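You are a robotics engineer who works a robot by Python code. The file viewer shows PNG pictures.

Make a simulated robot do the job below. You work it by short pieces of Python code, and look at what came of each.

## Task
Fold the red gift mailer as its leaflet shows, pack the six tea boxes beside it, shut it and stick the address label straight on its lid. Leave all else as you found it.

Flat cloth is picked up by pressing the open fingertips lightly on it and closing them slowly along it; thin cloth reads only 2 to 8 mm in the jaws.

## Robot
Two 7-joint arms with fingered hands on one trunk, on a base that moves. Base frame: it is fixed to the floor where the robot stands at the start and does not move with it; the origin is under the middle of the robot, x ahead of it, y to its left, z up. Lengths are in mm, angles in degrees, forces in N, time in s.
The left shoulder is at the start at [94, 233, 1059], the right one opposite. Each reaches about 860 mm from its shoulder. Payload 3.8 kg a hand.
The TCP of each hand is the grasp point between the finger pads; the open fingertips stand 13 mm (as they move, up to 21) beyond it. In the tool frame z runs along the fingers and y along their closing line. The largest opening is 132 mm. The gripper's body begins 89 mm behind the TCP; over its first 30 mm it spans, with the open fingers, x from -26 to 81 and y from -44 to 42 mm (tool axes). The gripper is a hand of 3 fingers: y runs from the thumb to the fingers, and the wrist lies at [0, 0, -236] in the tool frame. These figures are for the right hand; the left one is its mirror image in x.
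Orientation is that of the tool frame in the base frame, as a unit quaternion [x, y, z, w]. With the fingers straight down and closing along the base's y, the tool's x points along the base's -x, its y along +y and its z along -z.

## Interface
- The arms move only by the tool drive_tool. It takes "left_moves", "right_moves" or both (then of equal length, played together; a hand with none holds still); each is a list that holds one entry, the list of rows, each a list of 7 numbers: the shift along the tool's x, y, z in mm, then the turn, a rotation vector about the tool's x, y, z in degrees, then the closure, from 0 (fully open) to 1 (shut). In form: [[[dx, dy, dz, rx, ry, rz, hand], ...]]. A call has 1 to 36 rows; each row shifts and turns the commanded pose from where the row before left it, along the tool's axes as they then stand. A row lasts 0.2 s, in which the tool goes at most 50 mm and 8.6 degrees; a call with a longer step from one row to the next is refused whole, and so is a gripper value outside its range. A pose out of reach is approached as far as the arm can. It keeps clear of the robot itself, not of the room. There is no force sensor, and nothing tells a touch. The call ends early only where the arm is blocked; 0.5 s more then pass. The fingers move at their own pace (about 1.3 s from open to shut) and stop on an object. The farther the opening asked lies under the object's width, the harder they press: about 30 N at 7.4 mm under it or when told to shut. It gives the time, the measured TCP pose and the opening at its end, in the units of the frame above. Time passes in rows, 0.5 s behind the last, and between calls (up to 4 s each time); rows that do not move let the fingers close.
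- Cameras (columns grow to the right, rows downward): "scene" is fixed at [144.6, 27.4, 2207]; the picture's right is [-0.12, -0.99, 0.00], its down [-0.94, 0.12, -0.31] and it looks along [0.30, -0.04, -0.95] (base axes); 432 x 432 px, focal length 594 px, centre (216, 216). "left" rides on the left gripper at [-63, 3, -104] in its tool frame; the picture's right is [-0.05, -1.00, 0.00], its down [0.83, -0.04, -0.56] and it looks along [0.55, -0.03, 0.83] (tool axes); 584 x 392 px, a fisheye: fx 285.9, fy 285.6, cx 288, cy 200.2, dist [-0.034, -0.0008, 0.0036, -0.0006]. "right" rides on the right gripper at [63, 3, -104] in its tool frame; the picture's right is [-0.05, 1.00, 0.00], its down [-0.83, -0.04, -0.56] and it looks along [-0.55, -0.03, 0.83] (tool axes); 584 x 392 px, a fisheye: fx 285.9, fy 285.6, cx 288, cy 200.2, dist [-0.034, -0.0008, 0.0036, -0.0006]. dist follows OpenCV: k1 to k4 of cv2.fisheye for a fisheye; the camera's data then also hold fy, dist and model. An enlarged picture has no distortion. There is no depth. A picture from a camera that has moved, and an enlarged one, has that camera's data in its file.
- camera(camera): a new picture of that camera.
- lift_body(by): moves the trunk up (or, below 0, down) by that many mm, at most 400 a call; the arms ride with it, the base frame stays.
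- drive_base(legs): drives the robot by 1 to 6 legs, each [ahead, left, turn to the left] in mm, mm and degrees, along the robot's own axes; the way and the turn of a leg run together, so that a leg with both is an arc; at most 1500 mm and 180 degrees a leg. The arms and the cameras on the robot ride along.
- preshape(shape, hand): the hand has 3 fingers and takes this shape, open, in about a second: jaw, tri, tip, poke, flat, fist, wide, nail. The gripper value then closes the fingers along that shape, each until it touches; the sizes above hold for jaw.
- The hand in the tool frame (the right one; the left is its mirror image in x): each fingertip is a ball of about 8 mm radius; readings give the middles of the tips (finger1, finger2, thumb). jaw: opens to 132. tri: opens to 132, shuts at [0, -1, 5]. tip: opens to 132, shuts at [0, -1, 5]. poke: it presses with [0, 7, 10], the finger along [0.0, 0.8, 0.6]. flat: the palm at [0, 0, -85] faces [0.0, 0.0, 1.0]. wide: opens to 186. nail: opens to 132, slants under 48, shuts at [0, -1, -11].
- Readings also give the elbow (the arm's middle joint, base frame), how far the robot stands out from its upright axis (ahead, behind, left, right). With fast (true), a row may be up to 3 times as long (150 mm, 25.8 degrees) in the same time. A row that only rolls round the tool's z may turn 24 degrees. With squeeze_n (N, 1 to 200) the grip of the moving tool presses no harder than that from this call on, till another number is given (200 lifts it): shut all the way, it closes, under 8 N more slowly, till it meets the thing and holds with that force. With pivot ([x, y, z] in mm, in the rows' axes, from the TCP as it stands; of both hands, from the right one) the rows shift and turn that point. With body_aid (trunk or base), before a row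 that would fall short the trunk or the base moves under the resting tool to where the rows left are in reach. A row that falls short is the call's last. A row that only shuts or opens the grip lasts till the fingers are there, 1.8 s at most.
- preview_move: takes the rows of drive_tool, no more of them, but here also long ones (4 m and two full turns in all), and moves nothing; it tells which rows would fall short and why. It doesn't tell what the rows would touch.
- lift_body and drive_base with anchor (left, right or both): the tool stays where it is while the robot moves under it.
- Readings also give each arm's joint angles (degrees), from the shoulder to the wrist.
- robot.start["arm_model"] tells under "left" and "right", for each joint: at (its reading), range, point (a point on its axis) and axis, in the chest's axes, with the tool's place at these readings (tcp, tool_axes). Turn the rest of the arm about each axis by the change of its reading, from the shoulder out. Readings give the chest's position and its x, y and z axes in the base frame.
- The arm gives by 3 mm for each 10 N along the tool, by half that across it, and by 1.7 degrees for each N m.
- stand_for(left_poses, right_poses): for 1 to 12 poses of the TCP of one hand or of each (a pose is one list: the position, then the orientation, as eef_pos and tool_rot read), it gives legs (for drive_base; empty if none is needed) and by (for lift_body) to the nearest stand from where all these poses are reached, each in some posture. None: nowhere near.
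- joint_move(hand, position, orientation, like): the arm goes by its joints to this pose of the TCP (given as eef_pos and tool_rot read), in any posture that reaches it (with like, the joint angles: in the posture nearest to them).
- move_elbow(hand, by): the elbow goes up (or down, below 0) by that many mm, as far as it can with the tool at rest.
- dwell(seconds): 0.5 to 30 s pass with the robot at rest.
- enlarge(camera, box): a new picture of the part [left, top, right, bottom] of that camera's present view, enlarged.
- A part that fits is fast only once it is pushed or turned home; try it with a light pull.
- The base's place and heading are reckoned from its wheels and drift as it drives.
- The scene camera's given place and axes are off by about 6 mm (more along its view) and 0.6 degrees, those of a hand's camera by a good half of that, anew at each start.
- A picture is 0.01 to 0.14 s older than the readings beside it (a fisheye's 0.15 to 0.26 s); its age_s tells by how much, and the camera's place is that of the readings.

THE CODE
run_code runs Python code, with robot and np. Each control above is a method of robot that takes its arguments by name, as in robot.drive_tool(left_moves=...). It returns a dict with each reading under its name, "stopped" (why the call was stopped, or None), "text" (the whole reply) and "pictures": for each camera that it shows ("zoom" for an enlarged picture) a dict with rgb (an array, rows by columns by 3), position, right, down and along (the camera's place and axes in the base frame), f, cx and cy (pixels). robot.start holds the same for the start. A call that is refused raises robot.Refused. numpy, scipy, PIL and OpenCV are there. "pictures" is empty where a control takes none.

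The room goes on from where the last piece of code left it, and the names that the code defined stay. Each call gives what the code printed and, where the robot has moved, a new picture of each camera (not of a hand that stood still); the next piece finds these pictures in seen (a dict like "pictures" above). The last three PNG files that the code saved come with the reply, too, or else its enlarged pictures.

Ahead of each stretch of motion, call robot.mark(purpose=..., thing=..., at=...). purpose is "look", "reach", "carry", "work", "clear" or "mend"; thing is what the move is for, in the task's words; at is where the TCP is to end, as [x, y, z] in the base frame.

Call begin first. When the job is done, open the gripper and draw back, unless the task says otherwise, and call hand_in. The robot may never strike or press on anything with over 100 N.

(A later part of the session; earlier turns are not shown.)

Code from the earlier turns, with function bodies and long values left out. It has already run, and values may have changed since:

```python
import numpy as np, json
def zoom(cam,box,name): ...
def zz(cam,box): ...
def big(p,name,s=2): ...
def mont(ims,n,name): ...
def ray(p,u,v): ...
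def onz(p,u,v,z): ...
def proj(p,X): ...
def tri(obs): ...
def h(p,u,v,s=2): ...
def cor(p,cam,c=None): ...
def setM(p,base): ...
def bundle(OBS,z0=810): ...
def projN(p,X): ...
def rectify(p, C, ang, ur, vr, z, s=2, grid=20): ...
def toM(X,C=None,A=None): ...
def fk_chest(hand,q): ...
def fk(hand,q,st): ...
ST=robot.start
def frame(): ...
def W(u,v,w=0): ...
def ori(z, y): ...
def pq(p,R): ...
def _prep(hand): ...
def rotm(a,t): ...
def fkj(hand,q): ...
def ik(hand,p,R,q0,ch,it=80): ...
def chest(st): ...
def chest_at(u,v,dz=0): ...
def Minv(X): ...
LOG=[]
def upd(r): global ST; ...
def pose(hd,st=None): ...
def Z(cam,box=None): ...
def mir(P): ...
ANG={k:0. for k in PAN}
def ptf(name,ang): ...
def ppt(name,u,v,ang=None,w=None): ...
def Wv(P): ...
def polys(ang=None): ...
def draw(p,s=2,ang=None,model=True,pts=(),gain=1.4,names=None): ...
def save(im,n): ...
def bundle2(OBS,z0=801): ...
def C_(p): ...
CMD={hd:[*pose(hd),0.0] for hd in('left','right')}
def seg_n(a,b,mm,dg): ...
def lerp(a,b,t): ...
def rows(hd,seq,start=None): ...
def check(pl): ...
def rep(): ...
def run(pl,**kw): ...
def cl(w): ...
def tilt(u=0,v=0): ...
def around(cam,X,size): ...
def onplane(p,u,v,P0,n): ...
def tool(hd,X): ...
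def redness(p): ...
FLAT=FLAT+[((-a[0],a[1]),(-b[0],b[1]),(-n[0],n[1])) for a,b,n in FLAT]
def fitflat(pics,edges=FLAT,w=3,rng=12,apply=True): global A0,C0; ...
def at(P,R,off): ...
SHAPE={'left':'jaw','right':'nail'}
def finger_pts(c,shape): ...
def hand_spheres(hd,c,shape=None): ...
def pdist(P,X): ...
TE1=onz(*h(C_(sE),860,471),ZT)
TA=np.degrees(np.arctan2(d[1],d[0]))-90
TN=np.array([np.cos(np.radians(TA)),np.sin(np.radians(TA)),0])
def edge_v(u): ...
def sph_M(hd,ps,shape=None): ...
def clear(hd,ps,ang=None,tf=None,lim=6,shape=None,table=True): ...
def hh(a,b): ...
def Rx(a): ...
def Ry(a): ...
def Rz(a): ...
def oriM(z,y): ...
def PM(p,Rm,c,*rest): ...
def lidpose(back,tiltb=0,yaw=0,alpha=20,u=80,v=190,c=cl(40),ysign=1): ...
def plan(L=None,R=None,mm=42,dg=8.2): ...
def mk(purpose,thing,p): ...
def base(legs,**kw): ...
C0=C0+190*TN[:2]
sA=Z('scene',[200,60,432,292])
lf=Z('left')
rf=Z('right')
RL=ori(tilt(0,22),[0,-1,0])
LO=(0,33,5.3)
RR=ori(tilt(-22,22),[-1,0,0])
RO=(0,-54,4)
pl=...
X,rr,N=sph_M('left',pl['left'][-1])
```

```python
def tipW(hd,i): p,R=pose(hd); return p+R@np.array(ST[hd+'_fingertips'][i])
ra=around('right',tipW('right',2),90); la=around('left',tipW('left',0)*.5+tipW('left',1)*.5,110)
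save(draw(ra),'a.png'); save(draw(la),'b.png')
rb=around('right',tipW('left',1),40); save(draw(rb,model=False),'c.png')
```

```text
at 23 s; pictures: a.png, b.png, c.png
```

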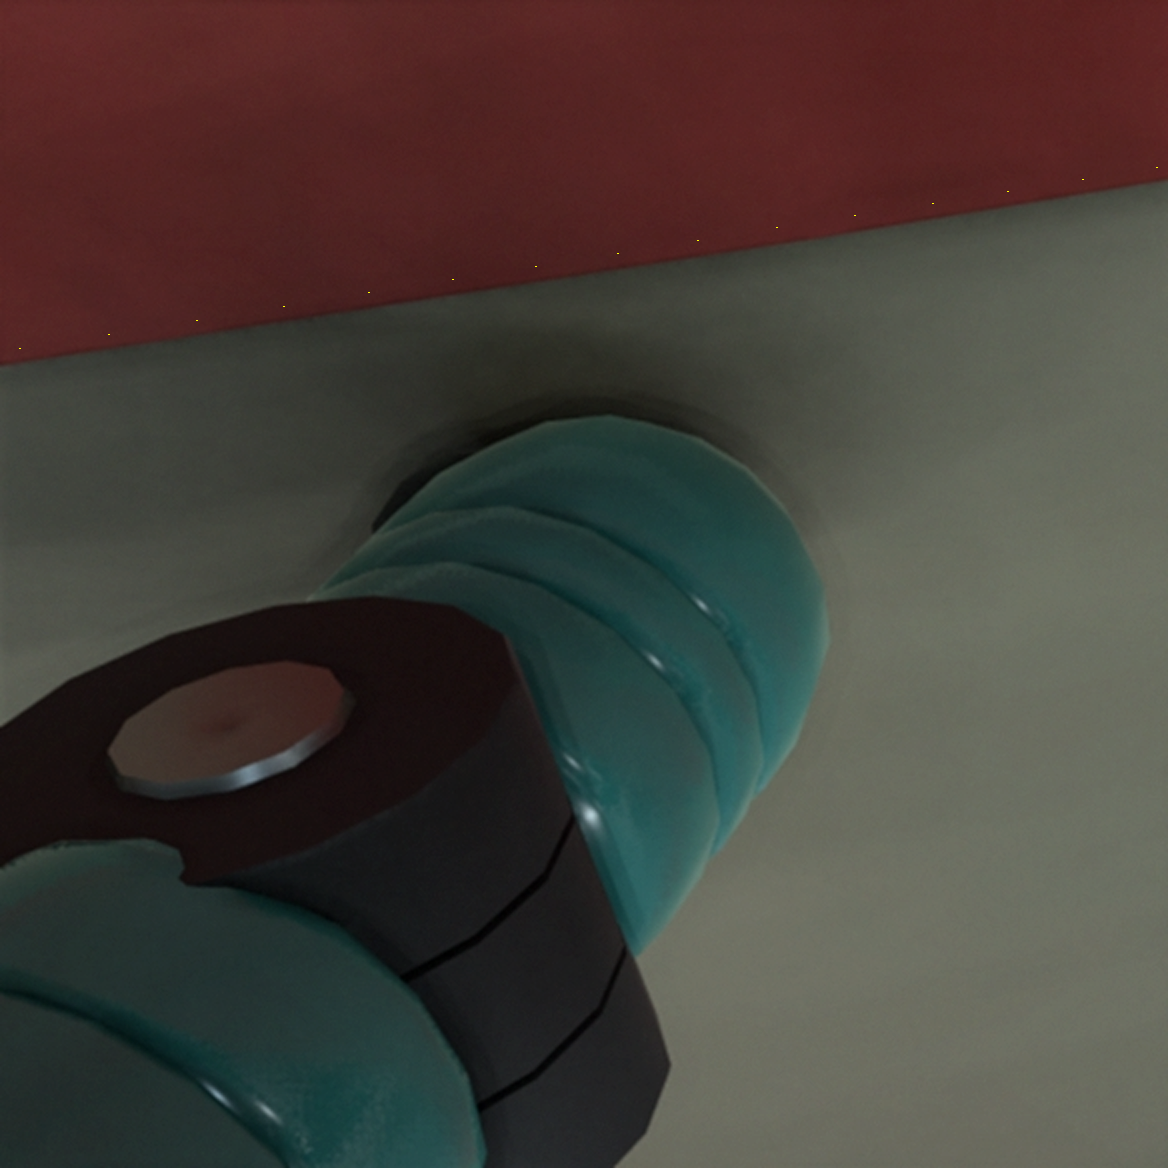

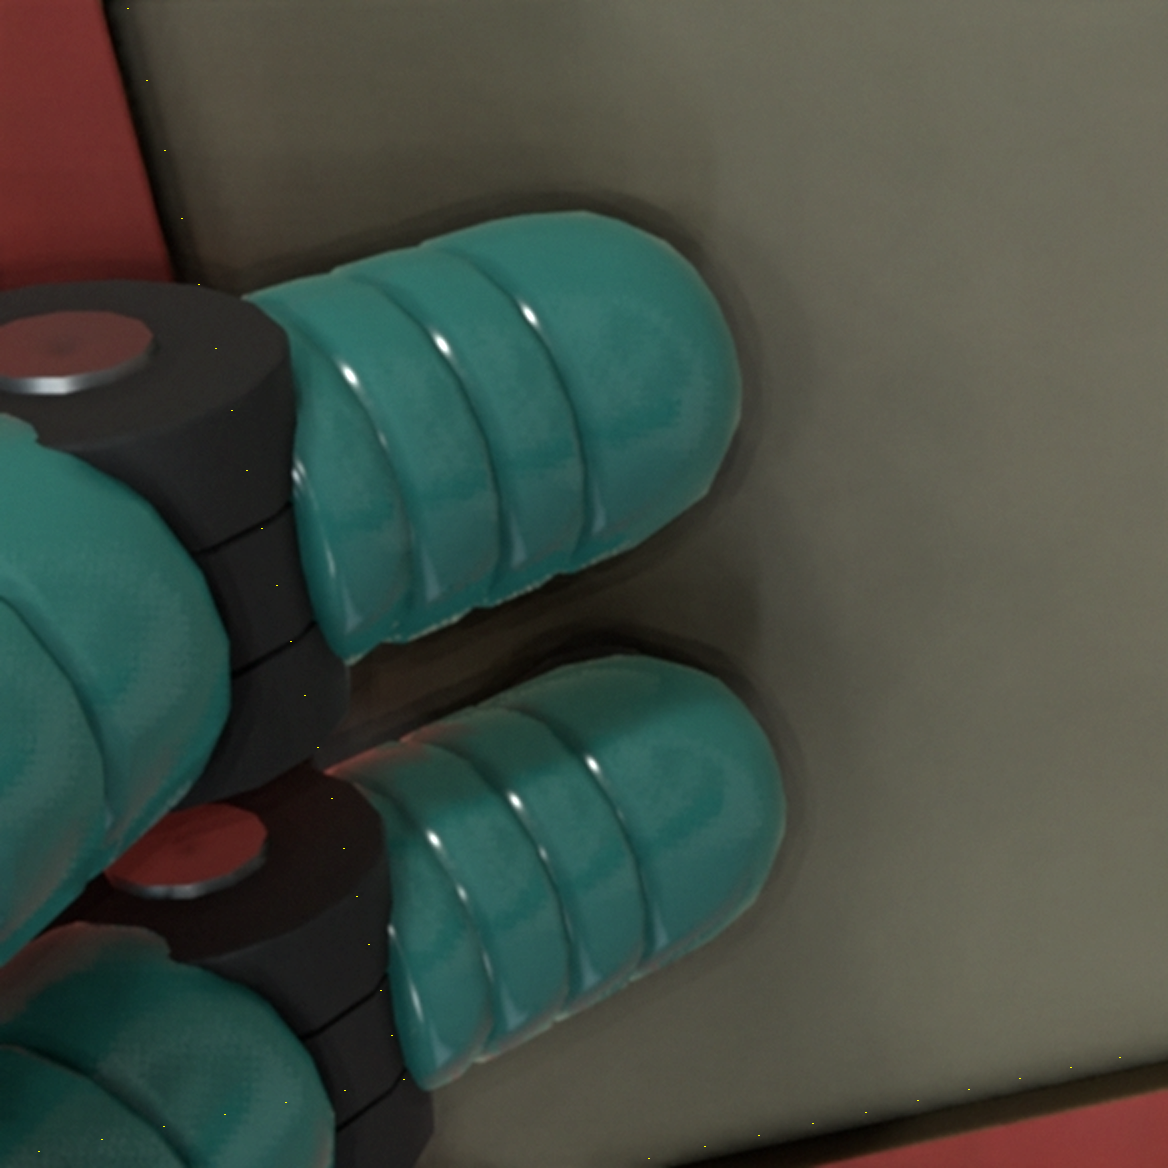

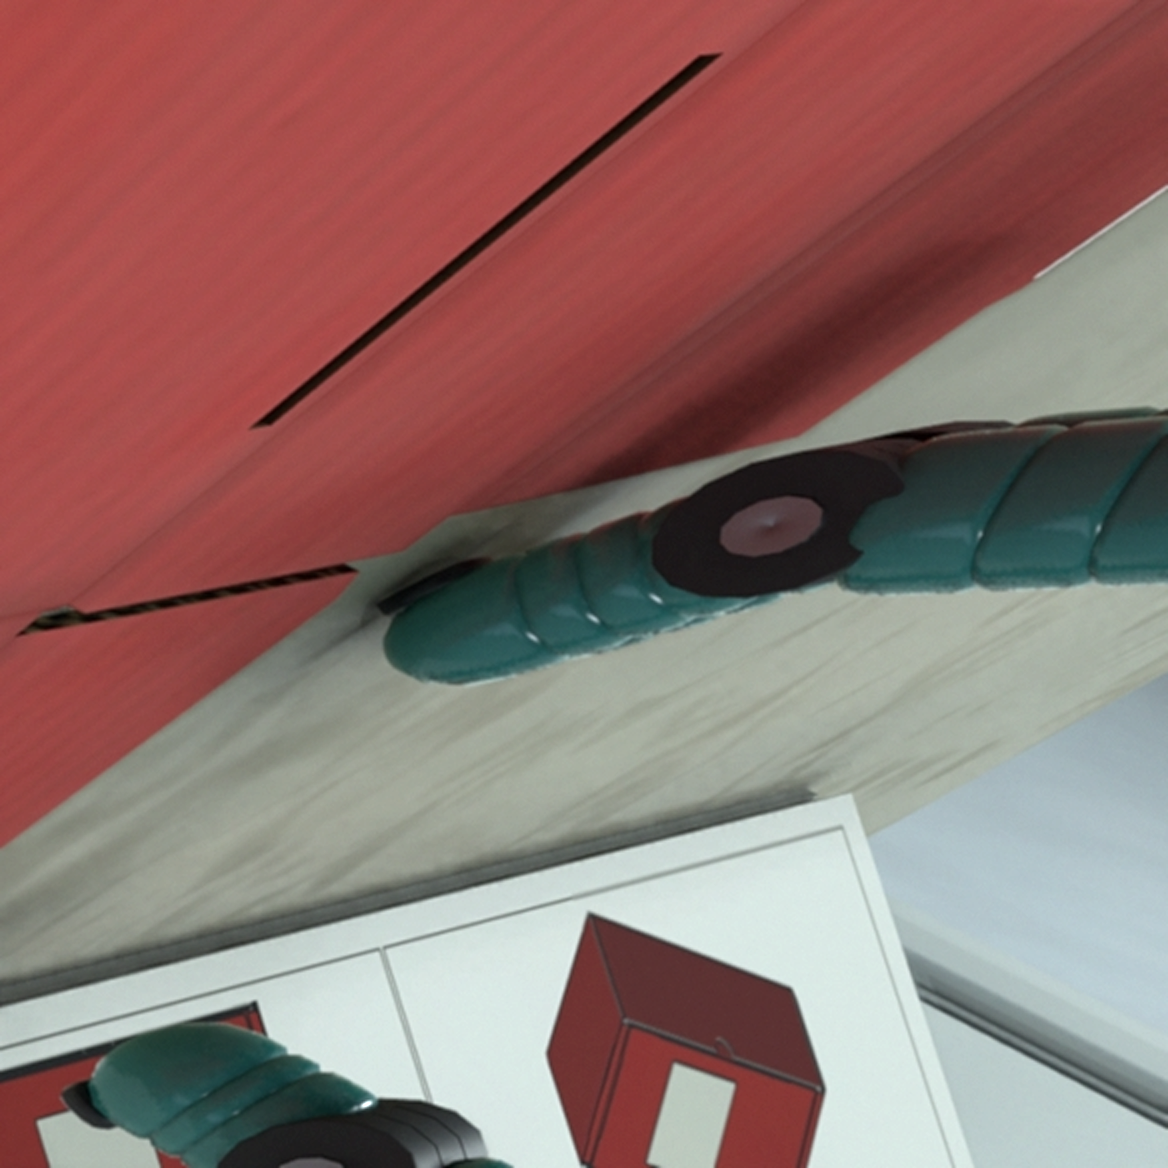

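```python
def sync(*hds):
    for hd in hds: p,R=pose(hd); CMD[hd][0]=p;CMD[hd][1]=R
sync('left','right')
dl=((tipW('left',0)+tipW('left',1))/2-TE1)@TN-119; dr=(tipW('right',2)-TE1)@TN-116; print(dl,dr)
Lp=CMD['left'][0]+[0,0,-0.7]; Rp=CMD['right'][0]+[0,0,-3.8]
pl=plan(L=[(Lp,None,None),(Lp-12*TN,None,None,6),(Lp-(dl-10)*TN,None,None,22),(Lp-dl*TN,None,None,10)],
        R=[(Rp,None,None),(Rp-12*TN,None,None,6),(Rp-(dr-10)*TN,None,None,22),(Rp-dr*TN,None,None,10)])
mk("carry","red gift mailer",pl['right'][-1][0]); r=run(pl)
Cold=C0.copy(); C0=C0-186*TN[:2]; A0=TA
sA=Z('scene',[200,130,432,362]); save(draw(sA),'a.png')
```

```text
186.16952485967585 195.71159203886913
t 26.2
left M [-241.6  -67.1   28.4] err [ 1.4 -0.5  2.3] rot [ 0.  -0.   0.2] w 49.0 q [ 121.   81.  -95.  116. -104.   64.   68.]
   tips [[-253.8, -96.5, 10.4], [-229.5, -95.9, 11.3], [-241.2, -34.3, 37.3]] tool [[-12.0, 34.1, 5.5], [12.3, 33.0, 5.0], [0.1, -33.8, 4.2]]
right M [ 186.3 -116.2   31.2] err [1.8 3.5 2.5] rot [ 0.8 -0.5  0.4] w 90.7 q [ 95.  86. -66. 122.  82. -54. -33.]
   tips [[134.0, -132.4, 38.0], [134.4, -110.3, 47.5], [235.5, -108.0, 11.1]] tool [[12.0, 53.5, 5.7], [-12.1, 53.0, 5.5], [0.6, -53.7, 3.9]]
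at 26 s; pictures: scene, right, left, a.png
```

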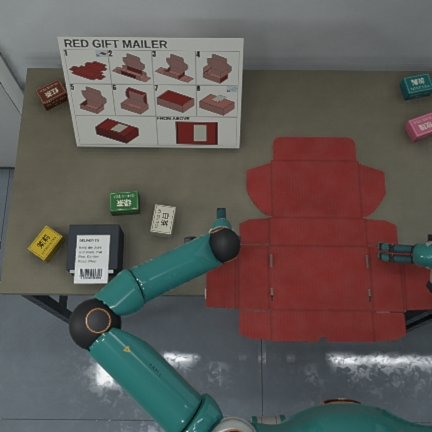

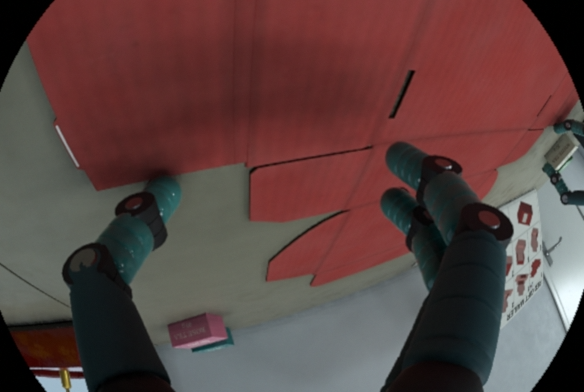

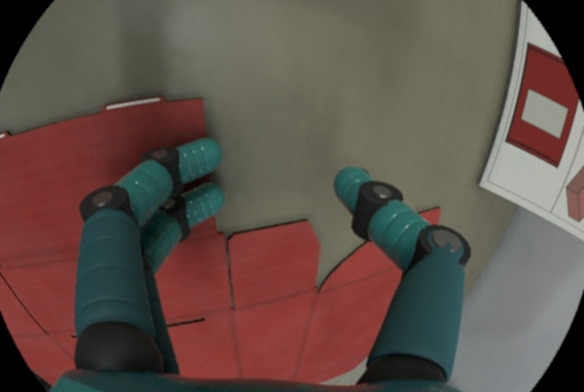

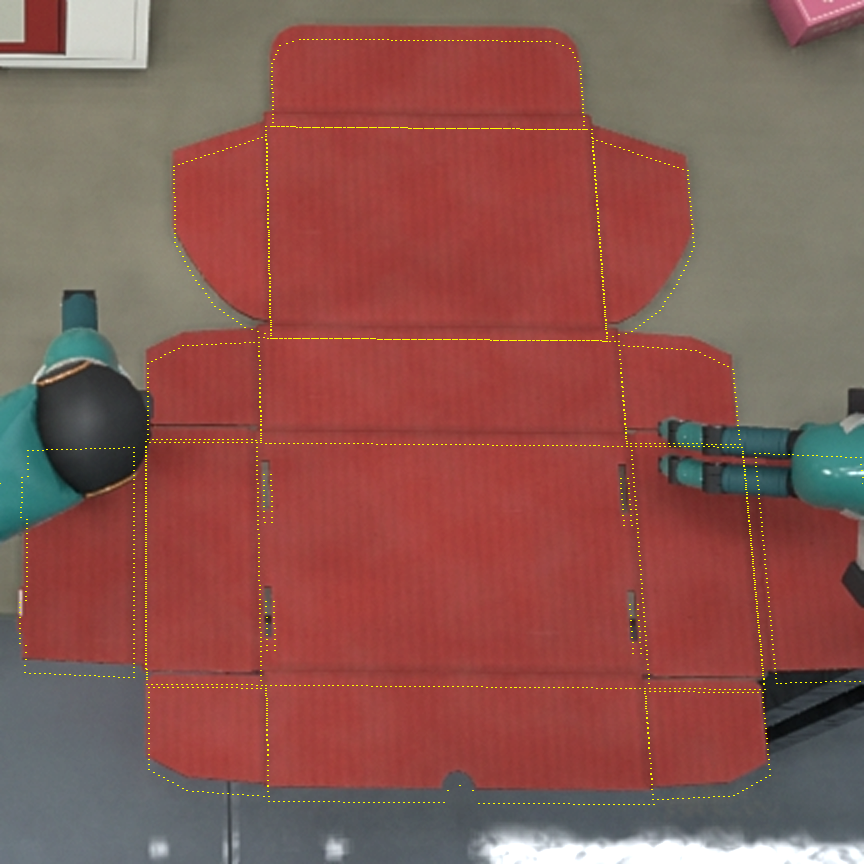

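```python
C0=C0+9*TN[:2]
BACKE=[e for e in FLAT if min(e[0][1],e[1][1])>-30]
fitflat([sA],edges=BACKE); print([edge_v(u) for u in(-200,0,200)]); rep()
lf=Z('left'); rf=Z('right'); save(draw(lf),'a.png'); save(draw(rf),'b.png')
```

```text
n 85 rms 0.42 grow -0.01 C0 [ 423.3 -260.1] A0 -7.25 moved [-1.1  0.7] -0.09
[-45.26232285543287, -44.9586513337264, -44.654979812019924]
left M [-238.6  101.7   28.4] err [ 1.4 -0.4  2.3] rot [ 0.  -0.   0.2] w 49.0 q [ 121.   81.  -95.  116. -104.   64.   68.]
   tips [[-249.9, 72.0, 10.4], [-225.7, 73.4, 11.3], [-239.3, 134.6, 37.3]] tool [[-12.0, 34.1, 5.5], [12.3, 33.0, 5.0], [0.1, -33.8, 4.2]]
right M [190.5  65.8  31.2] err [1.7 3.5 2.5] rot [ 0.8 -0.4  0.4] w 90.7 q [ 95.  86. -66. 122.  82. -54. -33.]
   tips [[138.8, 48.0, 38.0], [138.6, 70.2, 47.5], [239.5, 75.5, 11.1]] tool [[12.0, 53.5, 5.7], [-12.1, 53.0, 5.5], [0.6, -53.7, 3.9]]
at 26 s; pictures: a.png, b.png
```

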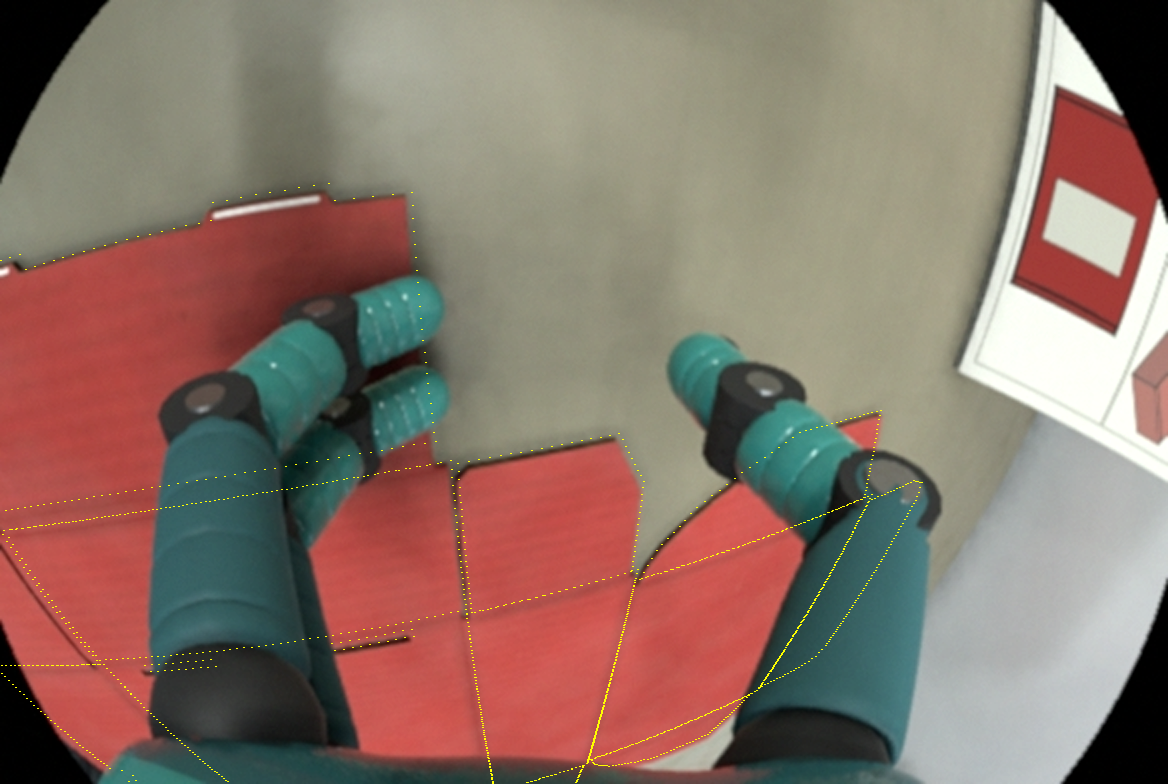

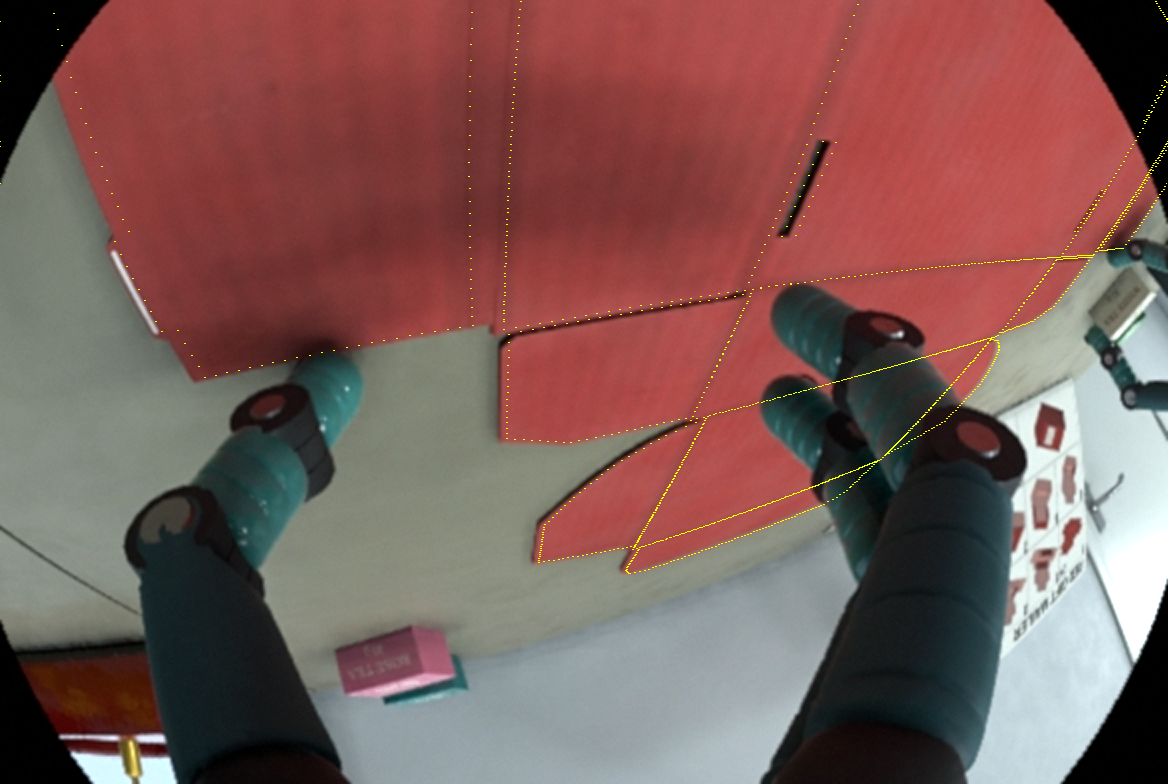

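```python
EV=-45.0
def lidpose(back,tiltb=0,yaw=0,alpha=20,u=108,v=215,c=cl(40),dw=0):
    Rm=Rz(yaw)@oriM([-np.cos(np.radians(alpha)),0,-np.sin(np.radians(alpha))],[0,0,1]); p=np.array([u,v,1.5+dw])
    o=np.array([0,80,1.5]); p=Rx(back)@(p-o)+o; Rm=Rx(back)@Rm
    o=np.array([0,EV,0.]); p=Rx(tiltb)@(p-o)+o; Rm=Rx(tiltb)@Rm
    return PM(p,Rm,c)
RL=ori(tilt(0,6),[0,-1,0]); LO=(0,21,5.5)
pre=lidpose(0,17,u=222)
pl=plan(L=[(CMD['left'][0]+[0,0,20],None,cl(26)),(at((-20,-72,22),RL,LO),RL,None)],
        R=[(CMD['right'][0]+[0,0,25],lerp(CMD['right'],pre,0.12)[1],cl(40)),pre])
check(pl); print([clear('right',p) for p in pl['right']][::2])
mk("reach","back wall of the red gift mailer",pl['right'][-1][0]); r=run(pl)
```

```text
left 8 rows; ik err 0.0 margin 22 q [125.  48. -86. 120. -89.  79.  99.] elbow [-313.  -63.  322.]
right 8 rows; ik err 0.0 margin 24 q [  80.   51.  -19.   45.  121.  -88. -101.] elbow [ 411. -117.  141.]
every row is in reach
left fingertips at the last pose, as now bent (base frame): [[343.0, -220.0, 822.0], [340.0, -243.0, 822.0], [408.0, -240.0, 830.0]]
right fingertips at the last pose, as now bent (base frame): [[576.0, -482.0, 918.0], [599.0, -485.0, 925.0], [611.0, -524.0, 825.0]]
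[{}, {}, {}, {}]
t 29.0
left M [-18.7 -51.6  31.6] err [1.3 0.1 1.9] rot [ 0.1 -0.2  0.3] w 26.1 q [128.  48. -89. 120. -88.  77. 100.]
   tips [[-30.4, -72.6, 24.5], [-6.9, -72.2, 25.2], [-18.9, -29.4, 30.0]] tool [[-11.8, 21.5, 4.8], [11.7, 21.2, 4.2], [-0.1, -21.9, 4.0]]
right M [225.8 205.4  74.9] err [ 3.8  2.2 -2.6] rot [-0.3  0.2  0. ] w 39.7 q [  86.   58.  -44.   44.  144.  -82. -108.]
   tips [[227.1, 185.1, 100.0], [227.1, 208.5, 107.2], [247.5, 212.1, 52.3]] tool [[12.2, 27.7, -11.4], [-12.3, 27.8, -11.4], [0.1, -29.5, -12.4]]
at 29 s; pictures: scene, right, left
```

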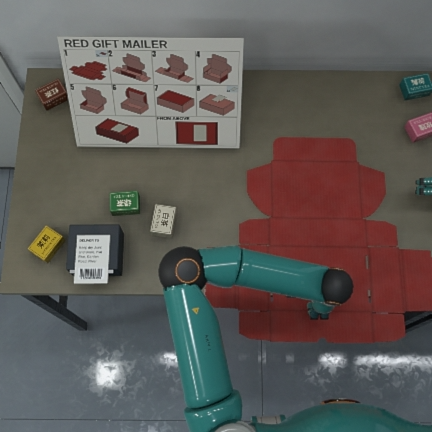

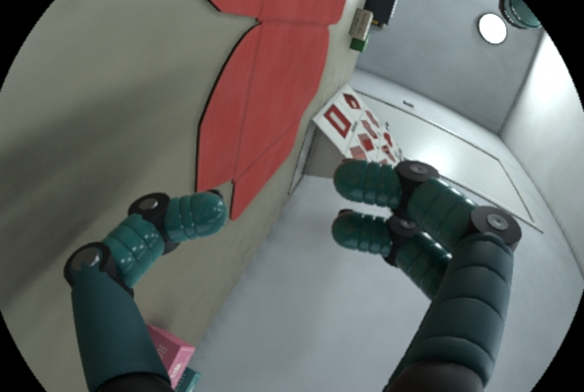

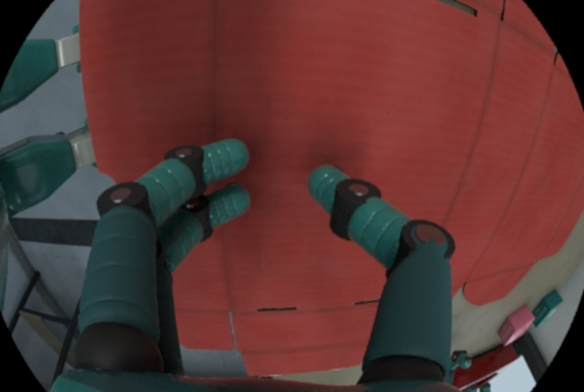

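```python
sync('left','right')
def seesaw(a,press=1.2):
    p=np.array([0,EV,0])+Rx(a)@np.array([-20,-72-EV,11.3-press]); Rm=frame()@Rx(a)@frame().T@RL
    return (at(p,Rm,LO),Rm,None,5)
pl=plan(L=[(at((-20,-72,12),RL,LO),RL,None,7),seesaw(4),seesaw(8),seesaw(12),seesaw(16)])
mk("work","red gift mailer",pl['left'][-1][0]); r=run(pl)
TF=[np.eye(3),np.zeros(3)]
_polys=polys
def polys(ang=None):
    return {k:P@TF[0].T+TF[1] for k,P in _polys(ang).items()}
def settilt(a):
    o=np.array([0,EV,0.]); TF[0]=Rx(a); TF[1]=o-Rx(a)@o
settilt(16)
rf=Z('right'); lf=Z('left'); save(draw(rf),'a.png'); save(draw(lf),'b.png')
sA=Z('scene',[200,110,432,342]); save(draw(sA),'c.png')
```

```text
t 30.7
left M [-19.1 -57.6  15.4] err [ 0.9 -1.3  0.2] rot [ 0.  -0.3 -0.2] w 26.3 q [ 130.   44.  -95.  132. -108.   79.  119.]
   tips [[-31.2, -74.1, 3.6], [-7.4, -74.9, 3.6], [-19.2, -35.8, 19.9]] tool [[-12.1, 19.7, 4.7], [11.7, 20.4, 4.5], [-0.1, -21.9, 4.0]]
right M [225.9 205.   75. ] err [ 0.1 -0.4  0.1] rot [0. 0. 0.] w 39.7 q [  86.   58.  -43.   44.  143.  -82. -108.]
   tips [[227.3, 184.7, 100.1], [227.3, 208.2, 107.3], [247.6, 211.7, 52.4]] tool [[12.2, 27.7, -11.4], [-12.3, 27.8, -11.4], [0.1, -29.5, -12.4]]
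at 31 s; pictures: scene, left, a.png, b.png, c.png
```

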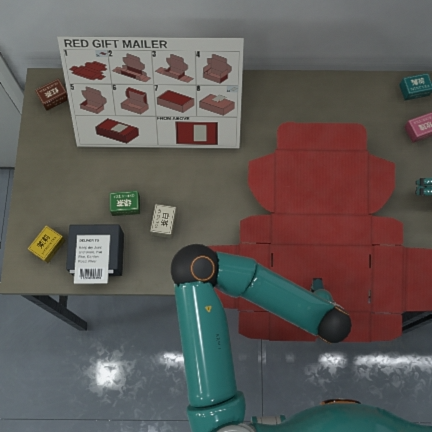

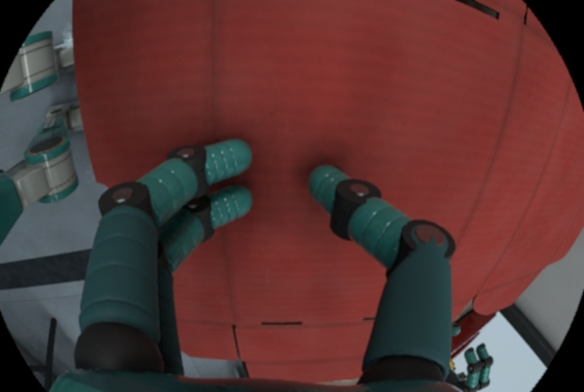

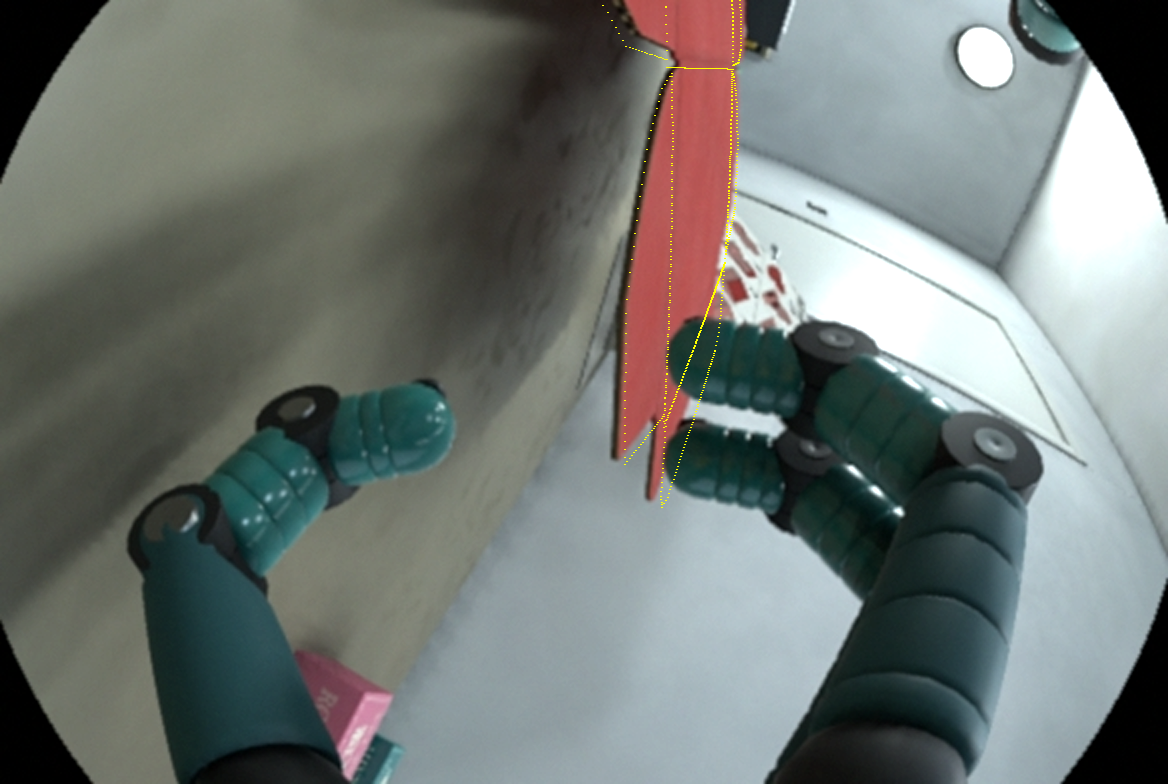

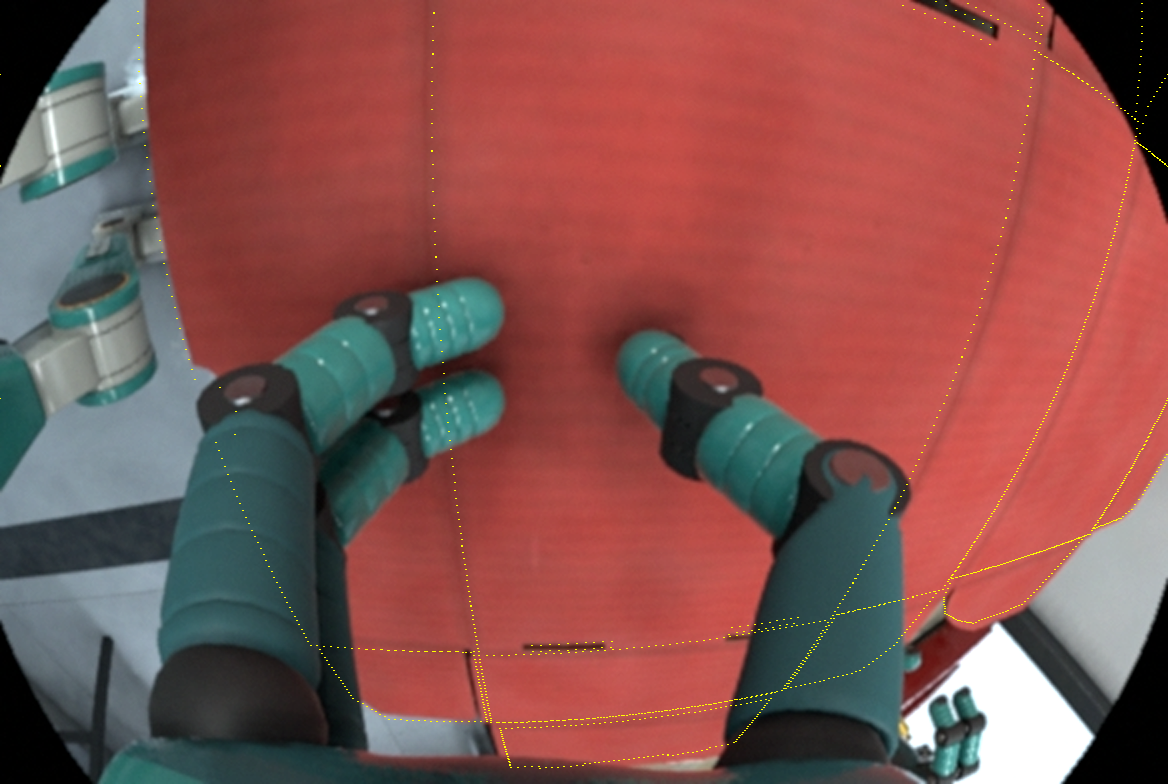

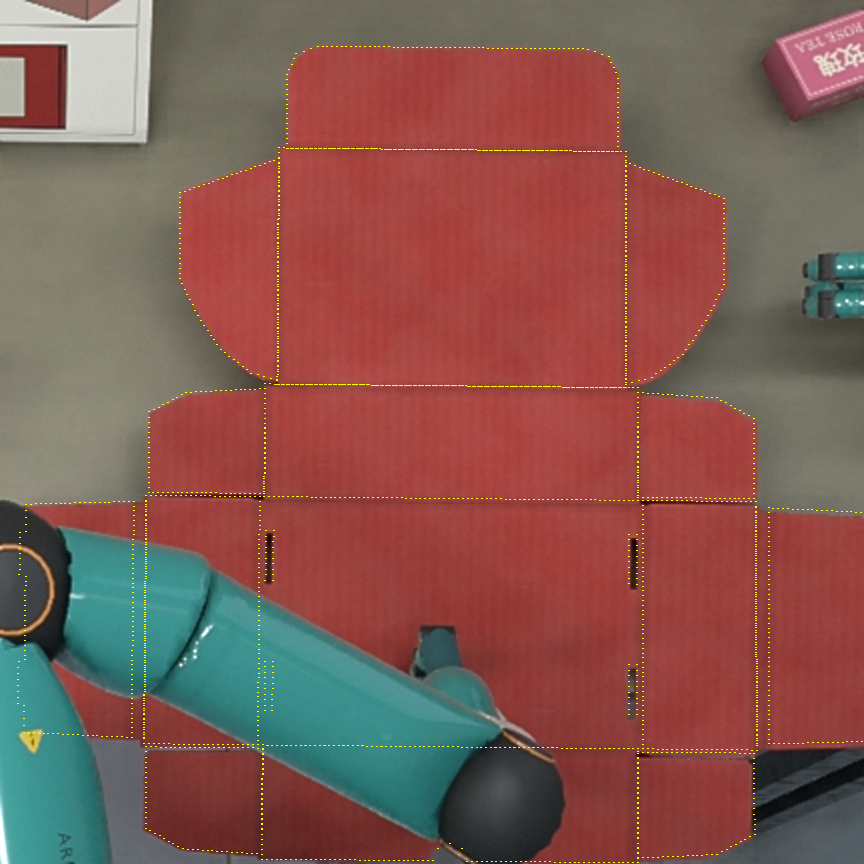

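```python
pl=plan(R=[lidpose(0,15.6,u=190),lidpose(0,15.6,u=108)+(30,),lidpose(0,15.6,c=cl(12))+(None,2)])
mk("reach","back wall of the red gift mailer",pl['right'][-1][0]); r=run(pl)
settilt(15.6); rf=Z('right'); save(draw(rf),'a.png')
```

```text
t 34.1
left M [-19.3 -57.8  15.8] err [ 0.7 -1.4  0.6] rot [-0.1 -0.2 -0.5] w 27.4 q [ 130.   44.  -95.  132. -108.   79.  119.]
   tips [[-30.6, -75.6, 3.0], [-7.7, -76.7, 3.8], [-19.3, -36.0, 20.3]] tool [[-11.2, 21.4, 5.2], [11.8, 22.0, 4.1], [-0.1, -21.9, 4.0]]
right M [107.9 204.   72.3] err [-0.1 -1.   0.9] rot [-0.   0.1 -0. ] w 10.2 q [ 85.  52. -42.  59. 136. -67. -96.]
   tips [[114.6, 188.7, 85.4], [112.9, 210.6, 91.2], [123.2, 207.1, 61.6]] tool [[11.2, 13.4, -12.0], [-11.4, 13.8, -10.3], [-0.1, -15.7, -10.6]]
at 34 s; pictures: scene, right, a.png
```

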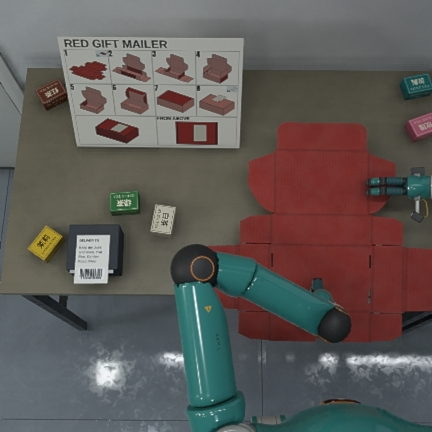

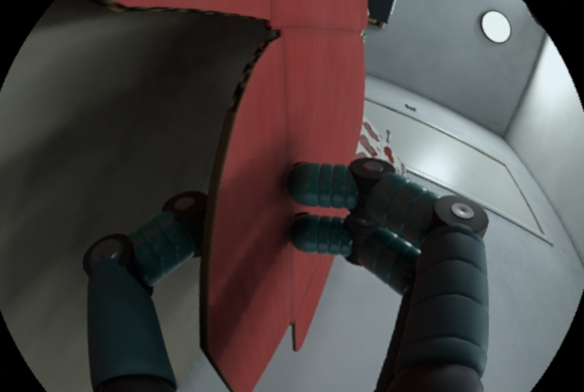

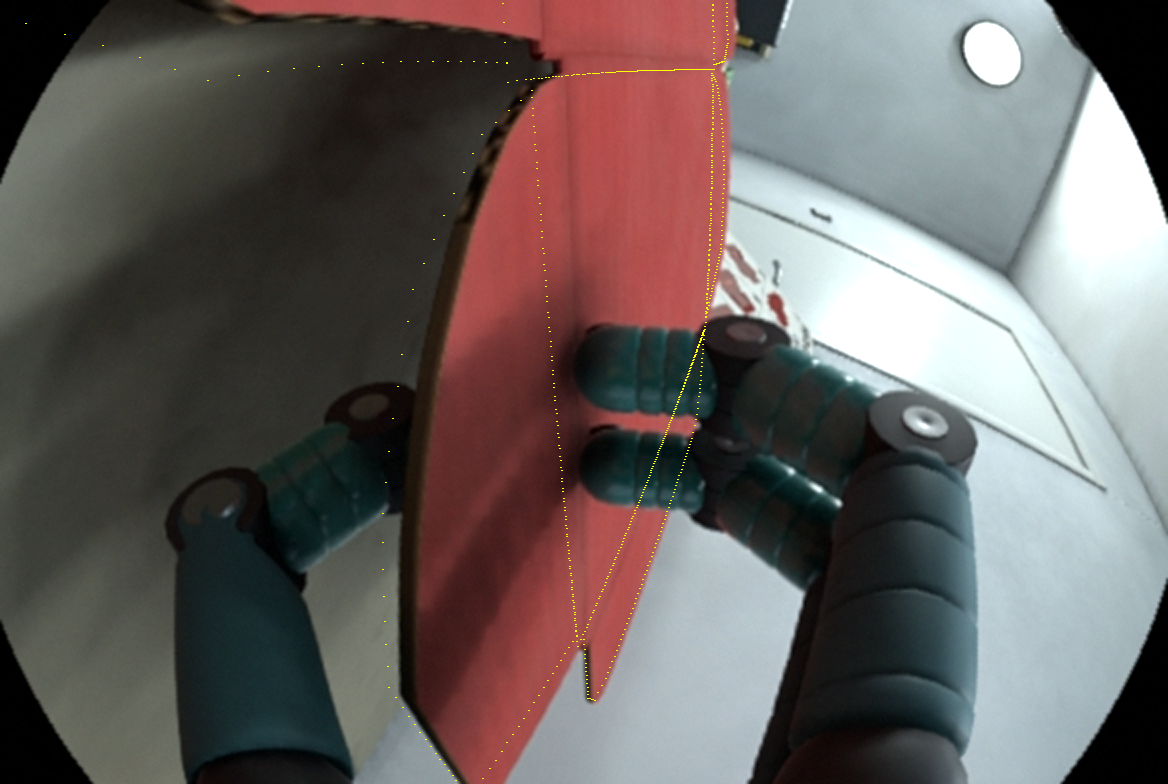

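```python
RLh=CMD['left'][1].copy(); LC=(0,-0.5,2)
def basept(u,v,w,a): return np.array([0,EV,0])+Rx(a)@np.array([u,v-EV,w])
def Lh(a,w,sp=None): return (at(basept(-10,20,w,a),RLh,LC),RLh,1.0,sp)
L=[(CMD['left'][0]+frame()@Rx(16)@np.array([0,10,16.]),None,1.0),Lh(16,24,30),Lh(15,12,7),Lh(10,9,6),Lh(5,7.5,6),Lh(0,6.5,6)]
cc=cl(12)
R=[None,None,None,lidpose(12,10,1,c=cc),lidpose(24,5,3,c=cc),lidpose(36,0,5,c=cc)]
pl=plan(L=L,R=R); check(pl)
mk("work","back wall of the red gift mailer",pl['right'][-1][0]); r=run(pl)
settilt(0); ANG['back']=36
rf=Z('right'); lf=Z('left'); save(draw(rf),'a.png'); save(draw(lf),'b.png')
sA=Z('scene',[200,110,432,342]); save(draw(sA),'c.png')
```

```text
left 12 rows; ik err 0.0 margin 13 q [ 125.   45.  -92.  118. -109.   78.  104.] elbow [-297.  -57.  311.]
right 12 rows; ik err 0.0 margin 36 q [  73.   40.   -9.   69.  104.  -77. -102.] elbow [ 377. -128.   80.]
every row is in reach
left fingertips at the last pose, as now bent (base frame): [[425.0, -239.0, 794.0], [422.0, -262.0, 794.0], [464.0, -256.0, 811.0]]
right fingertips at the last pose, as now bent (base frame): [[577.0, -394.0, 889.0], [596.0, -393.0, 902.0], [602.0, -406.0, 873.0]]
t 37.0
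left M [-8.8 18.2 13.5] err [ 1.2 -0.6  5.3] rot [ 0.4 -0.2 -0.2] w 0.1 q [ 128.   45.  -95.  118. -107.   75.  105.]
   tips [[-21.0, 18.6, 11.5], [3.7, 20.6, 13.0], [-8.9, 16.1, 12.4]] tool [[-12.2, 0.4, 2.0], [12.5, -2.1, 1.4], [-0.1, 2.3, 0.2]]
right M [106.3 187.4  80.8] err [-1.7 -1.8 -0.1] rot [-0.   0.1  0.1] w 12.3 q [  79.   55.  -37.   69.  132.  -62. -111.]
   tips [[114.0, 169.0, 88.1], [110.3, 187.2, 101.1], [122.9, 194.0, 73.8]] tool [[11.2, 13.4, -12.0], [-11.4, 13.8, -10.3], [0.2, -14.7, -12.4]]
at 37 s; pictures: scene, right, left, a.png, b.png, c.png
```

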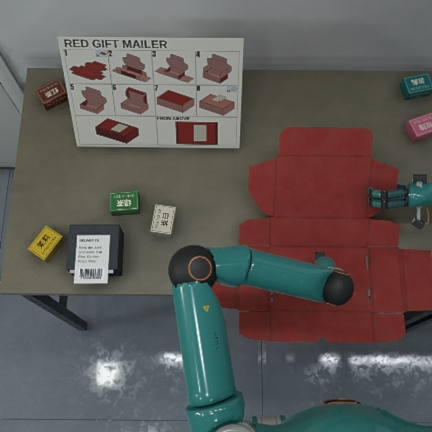

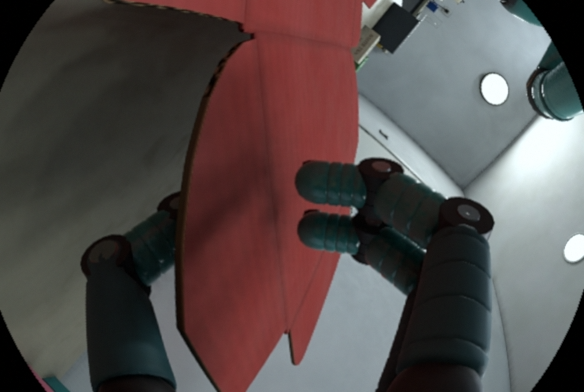

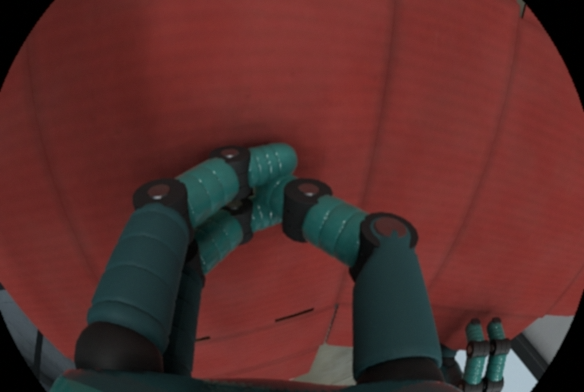

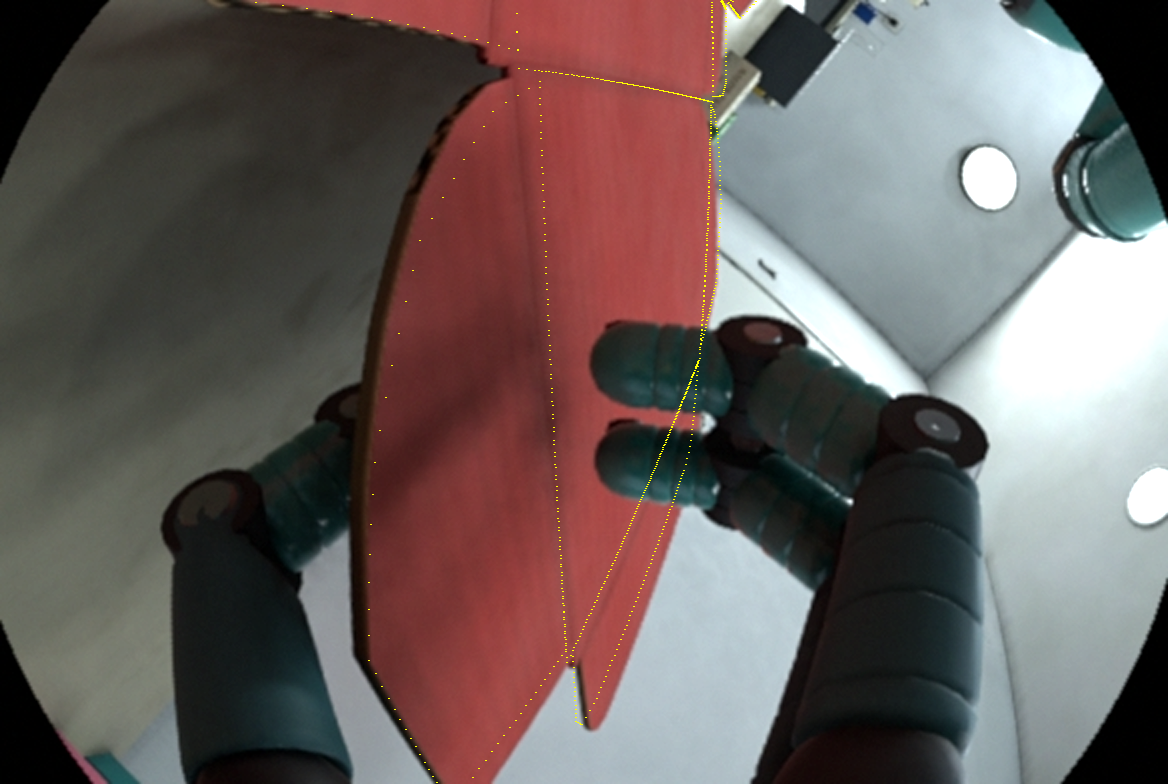

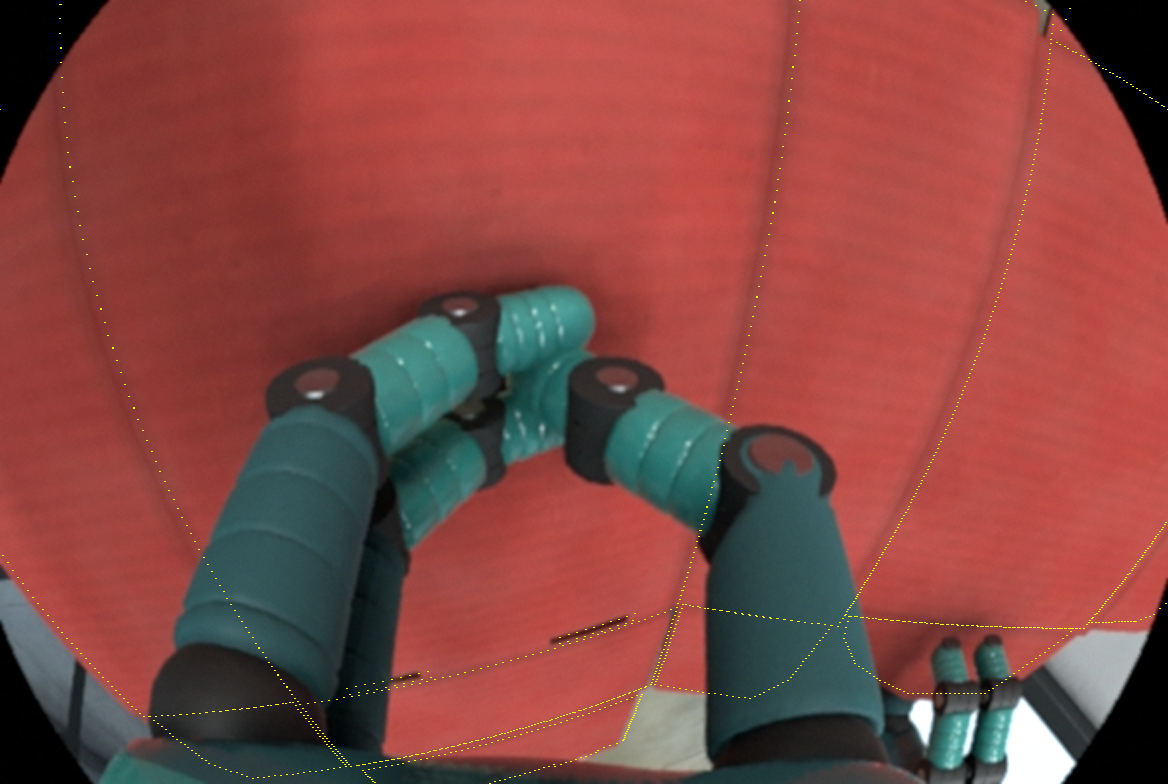

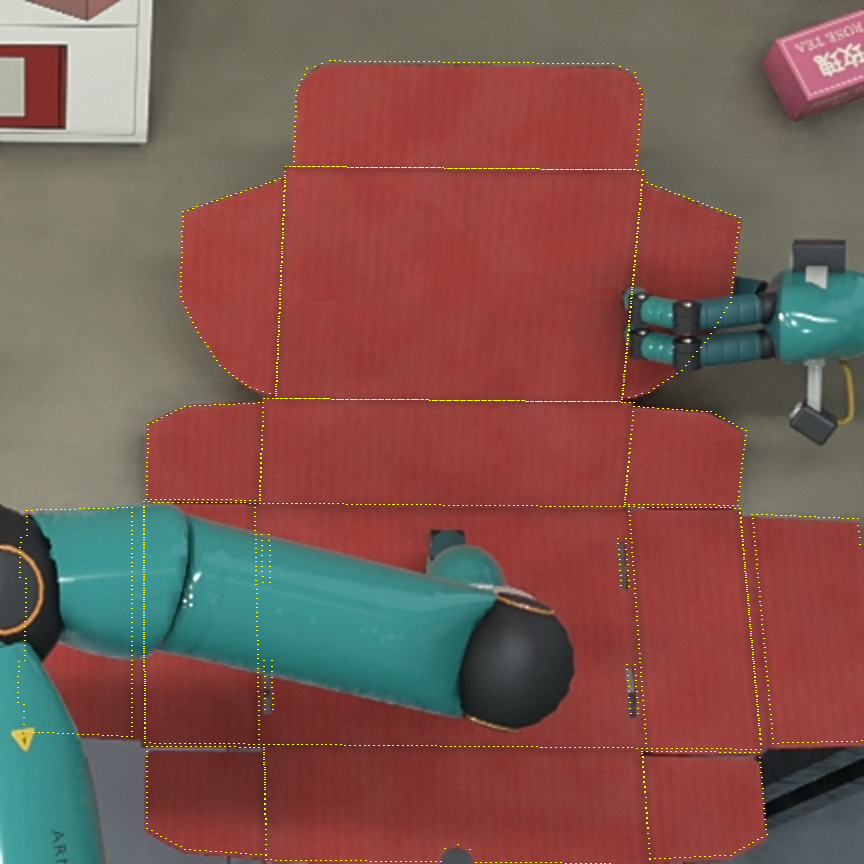

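```python
def hand_spheres(hd,c,shape=None):
    F,T=finger_pts(c,shape or SHAPE[hd]); S=[];N=[]; sx=1 if hd=='right' else -1
    for nm,P,xx in(('f1',F,12*sx),('f2',F,-12*sx),('th',T,0)):
        S.append([xx,*P[0],8]);N.append(nm+'tip')
        for i,rr in enumerate((8.5,9.8,11)):
            for t in np.linspace(0,1,5)[1:]:
                S.append([xx,*(P[i]+t*(P[i+1]-P[i])),rr]);N.append(nm+'l%d'%i)
    for yy in(-20,0,20):
        for z_ in(-112,-135): S.append([0,yy,z_,28]);N.append('palm')
        S.append([-36*sx,yy*1.2,-124,14]);N.append('block')
    for z_ in(-160,-185,-210,-236): S.append([0,0,z_,44 if z_>-170 else 50]);N.append('wrist')
    for xx,z_,r_ in((68,-110,17),(45,-112,10),(62,-136,8)): S.append([xx*sx,2,z_,r_]);N.append('cam')
    return np.array(S,float),N
R=[lidpose(a,0,a*15/115,c=cc) for a in(44,52,60,68,76,84,92,99,104,107)]
pl=plan(R=R); check(pl)
print(clear('right',pl['right'][-1],{**ANG,'back':105},lim=10),clear('left',CMD['left'],{**ANG,'back':105},lim=15),hh(CMD['left'],pl['right'][-1]))
mk("work","back wall of the red gift mailer",pl['right'][-1][0]); r=run(pl)
ANG['back']=105; lf=Z('left'); save(draw(lf),'a.png')
sA=Z('scene',[200,110,432,342]); save(draw(sA),'b.png')
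```

```text
right 10 rows; ik err 0.0 margin 21 q [  40.   38.    7.  123.   92.  -57. -146.] elbow [ 423. -278.  -12.]
every row is in reach
right fingertips at the last pose, as now bent (base frame): [[435.0, -378.0, 917.0], [430.0, -370.0, 939.0], [455.0, -388.0, 938.0]]
{'lid/thtip': 3.0, 'lid/thl0': 7.9, 'flapR/thtip': -3.8, 'flapR/thl0': -0.1, 'flapR/thl2': 1.9} {'base/f1tip': -4.0, 'base/f1l0': -2.2, 'base/f1l1': 8.4, 'base/f2tip': -4.0, 'base/f2l0': -2.2, 'base/f2l1': 8.4, 'base/thtip': -2.4, 'base/thl0': 2.1, 'back/thl1': 14.3, 'lid/thl1': 14.9, 'table/f1tip': -1.5, 'table/f1l0': 0.3, 'table/f1l1': 10.9, 'table/f2tip': -1.5, 'table/f2l0': 0.3, 'table/f2l1': 10.9, 'table/thtip': 0.1, 'table/thl0': 4.6} (65, 'block', 'f2l0')
t 39.5
left M [-8.8 18.4 13.5] err [ 1.2 -0.4  5.3] rot [ 0.4 -0.2 -0.2] w 0.1 q [ 128.   45.  -95.  118. -107.   75.  105.]
   tips [[-21.0, 18.8, 11.5], [3.7, 20.8, 13.0], [-8.9, 16.3, 12.4]] tool [[-12.2, 0.4, 2.0], [12.5, -2.1, 1.4], [-0.1, 2.3, 0.2]]
right M [106.2  40.3 132.1] err [-1.8 -0.3  1.5] rot [0.1 0.1 0.1] w 12.2 q [  41.   67.  -12.  123.  115.  -28. -156.]
   tips [[115.4, 27.1, 118.3], [108.3, 20.9, 139.0], [122.4, 48.3, 138.5]] tool [[11.2, 13.4, -12.0], [-11.4, 13.8, -10.3], [0.2, -14.7, -12.4]]
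at 40 s; pictures: scene, right, a.png, b.png
```

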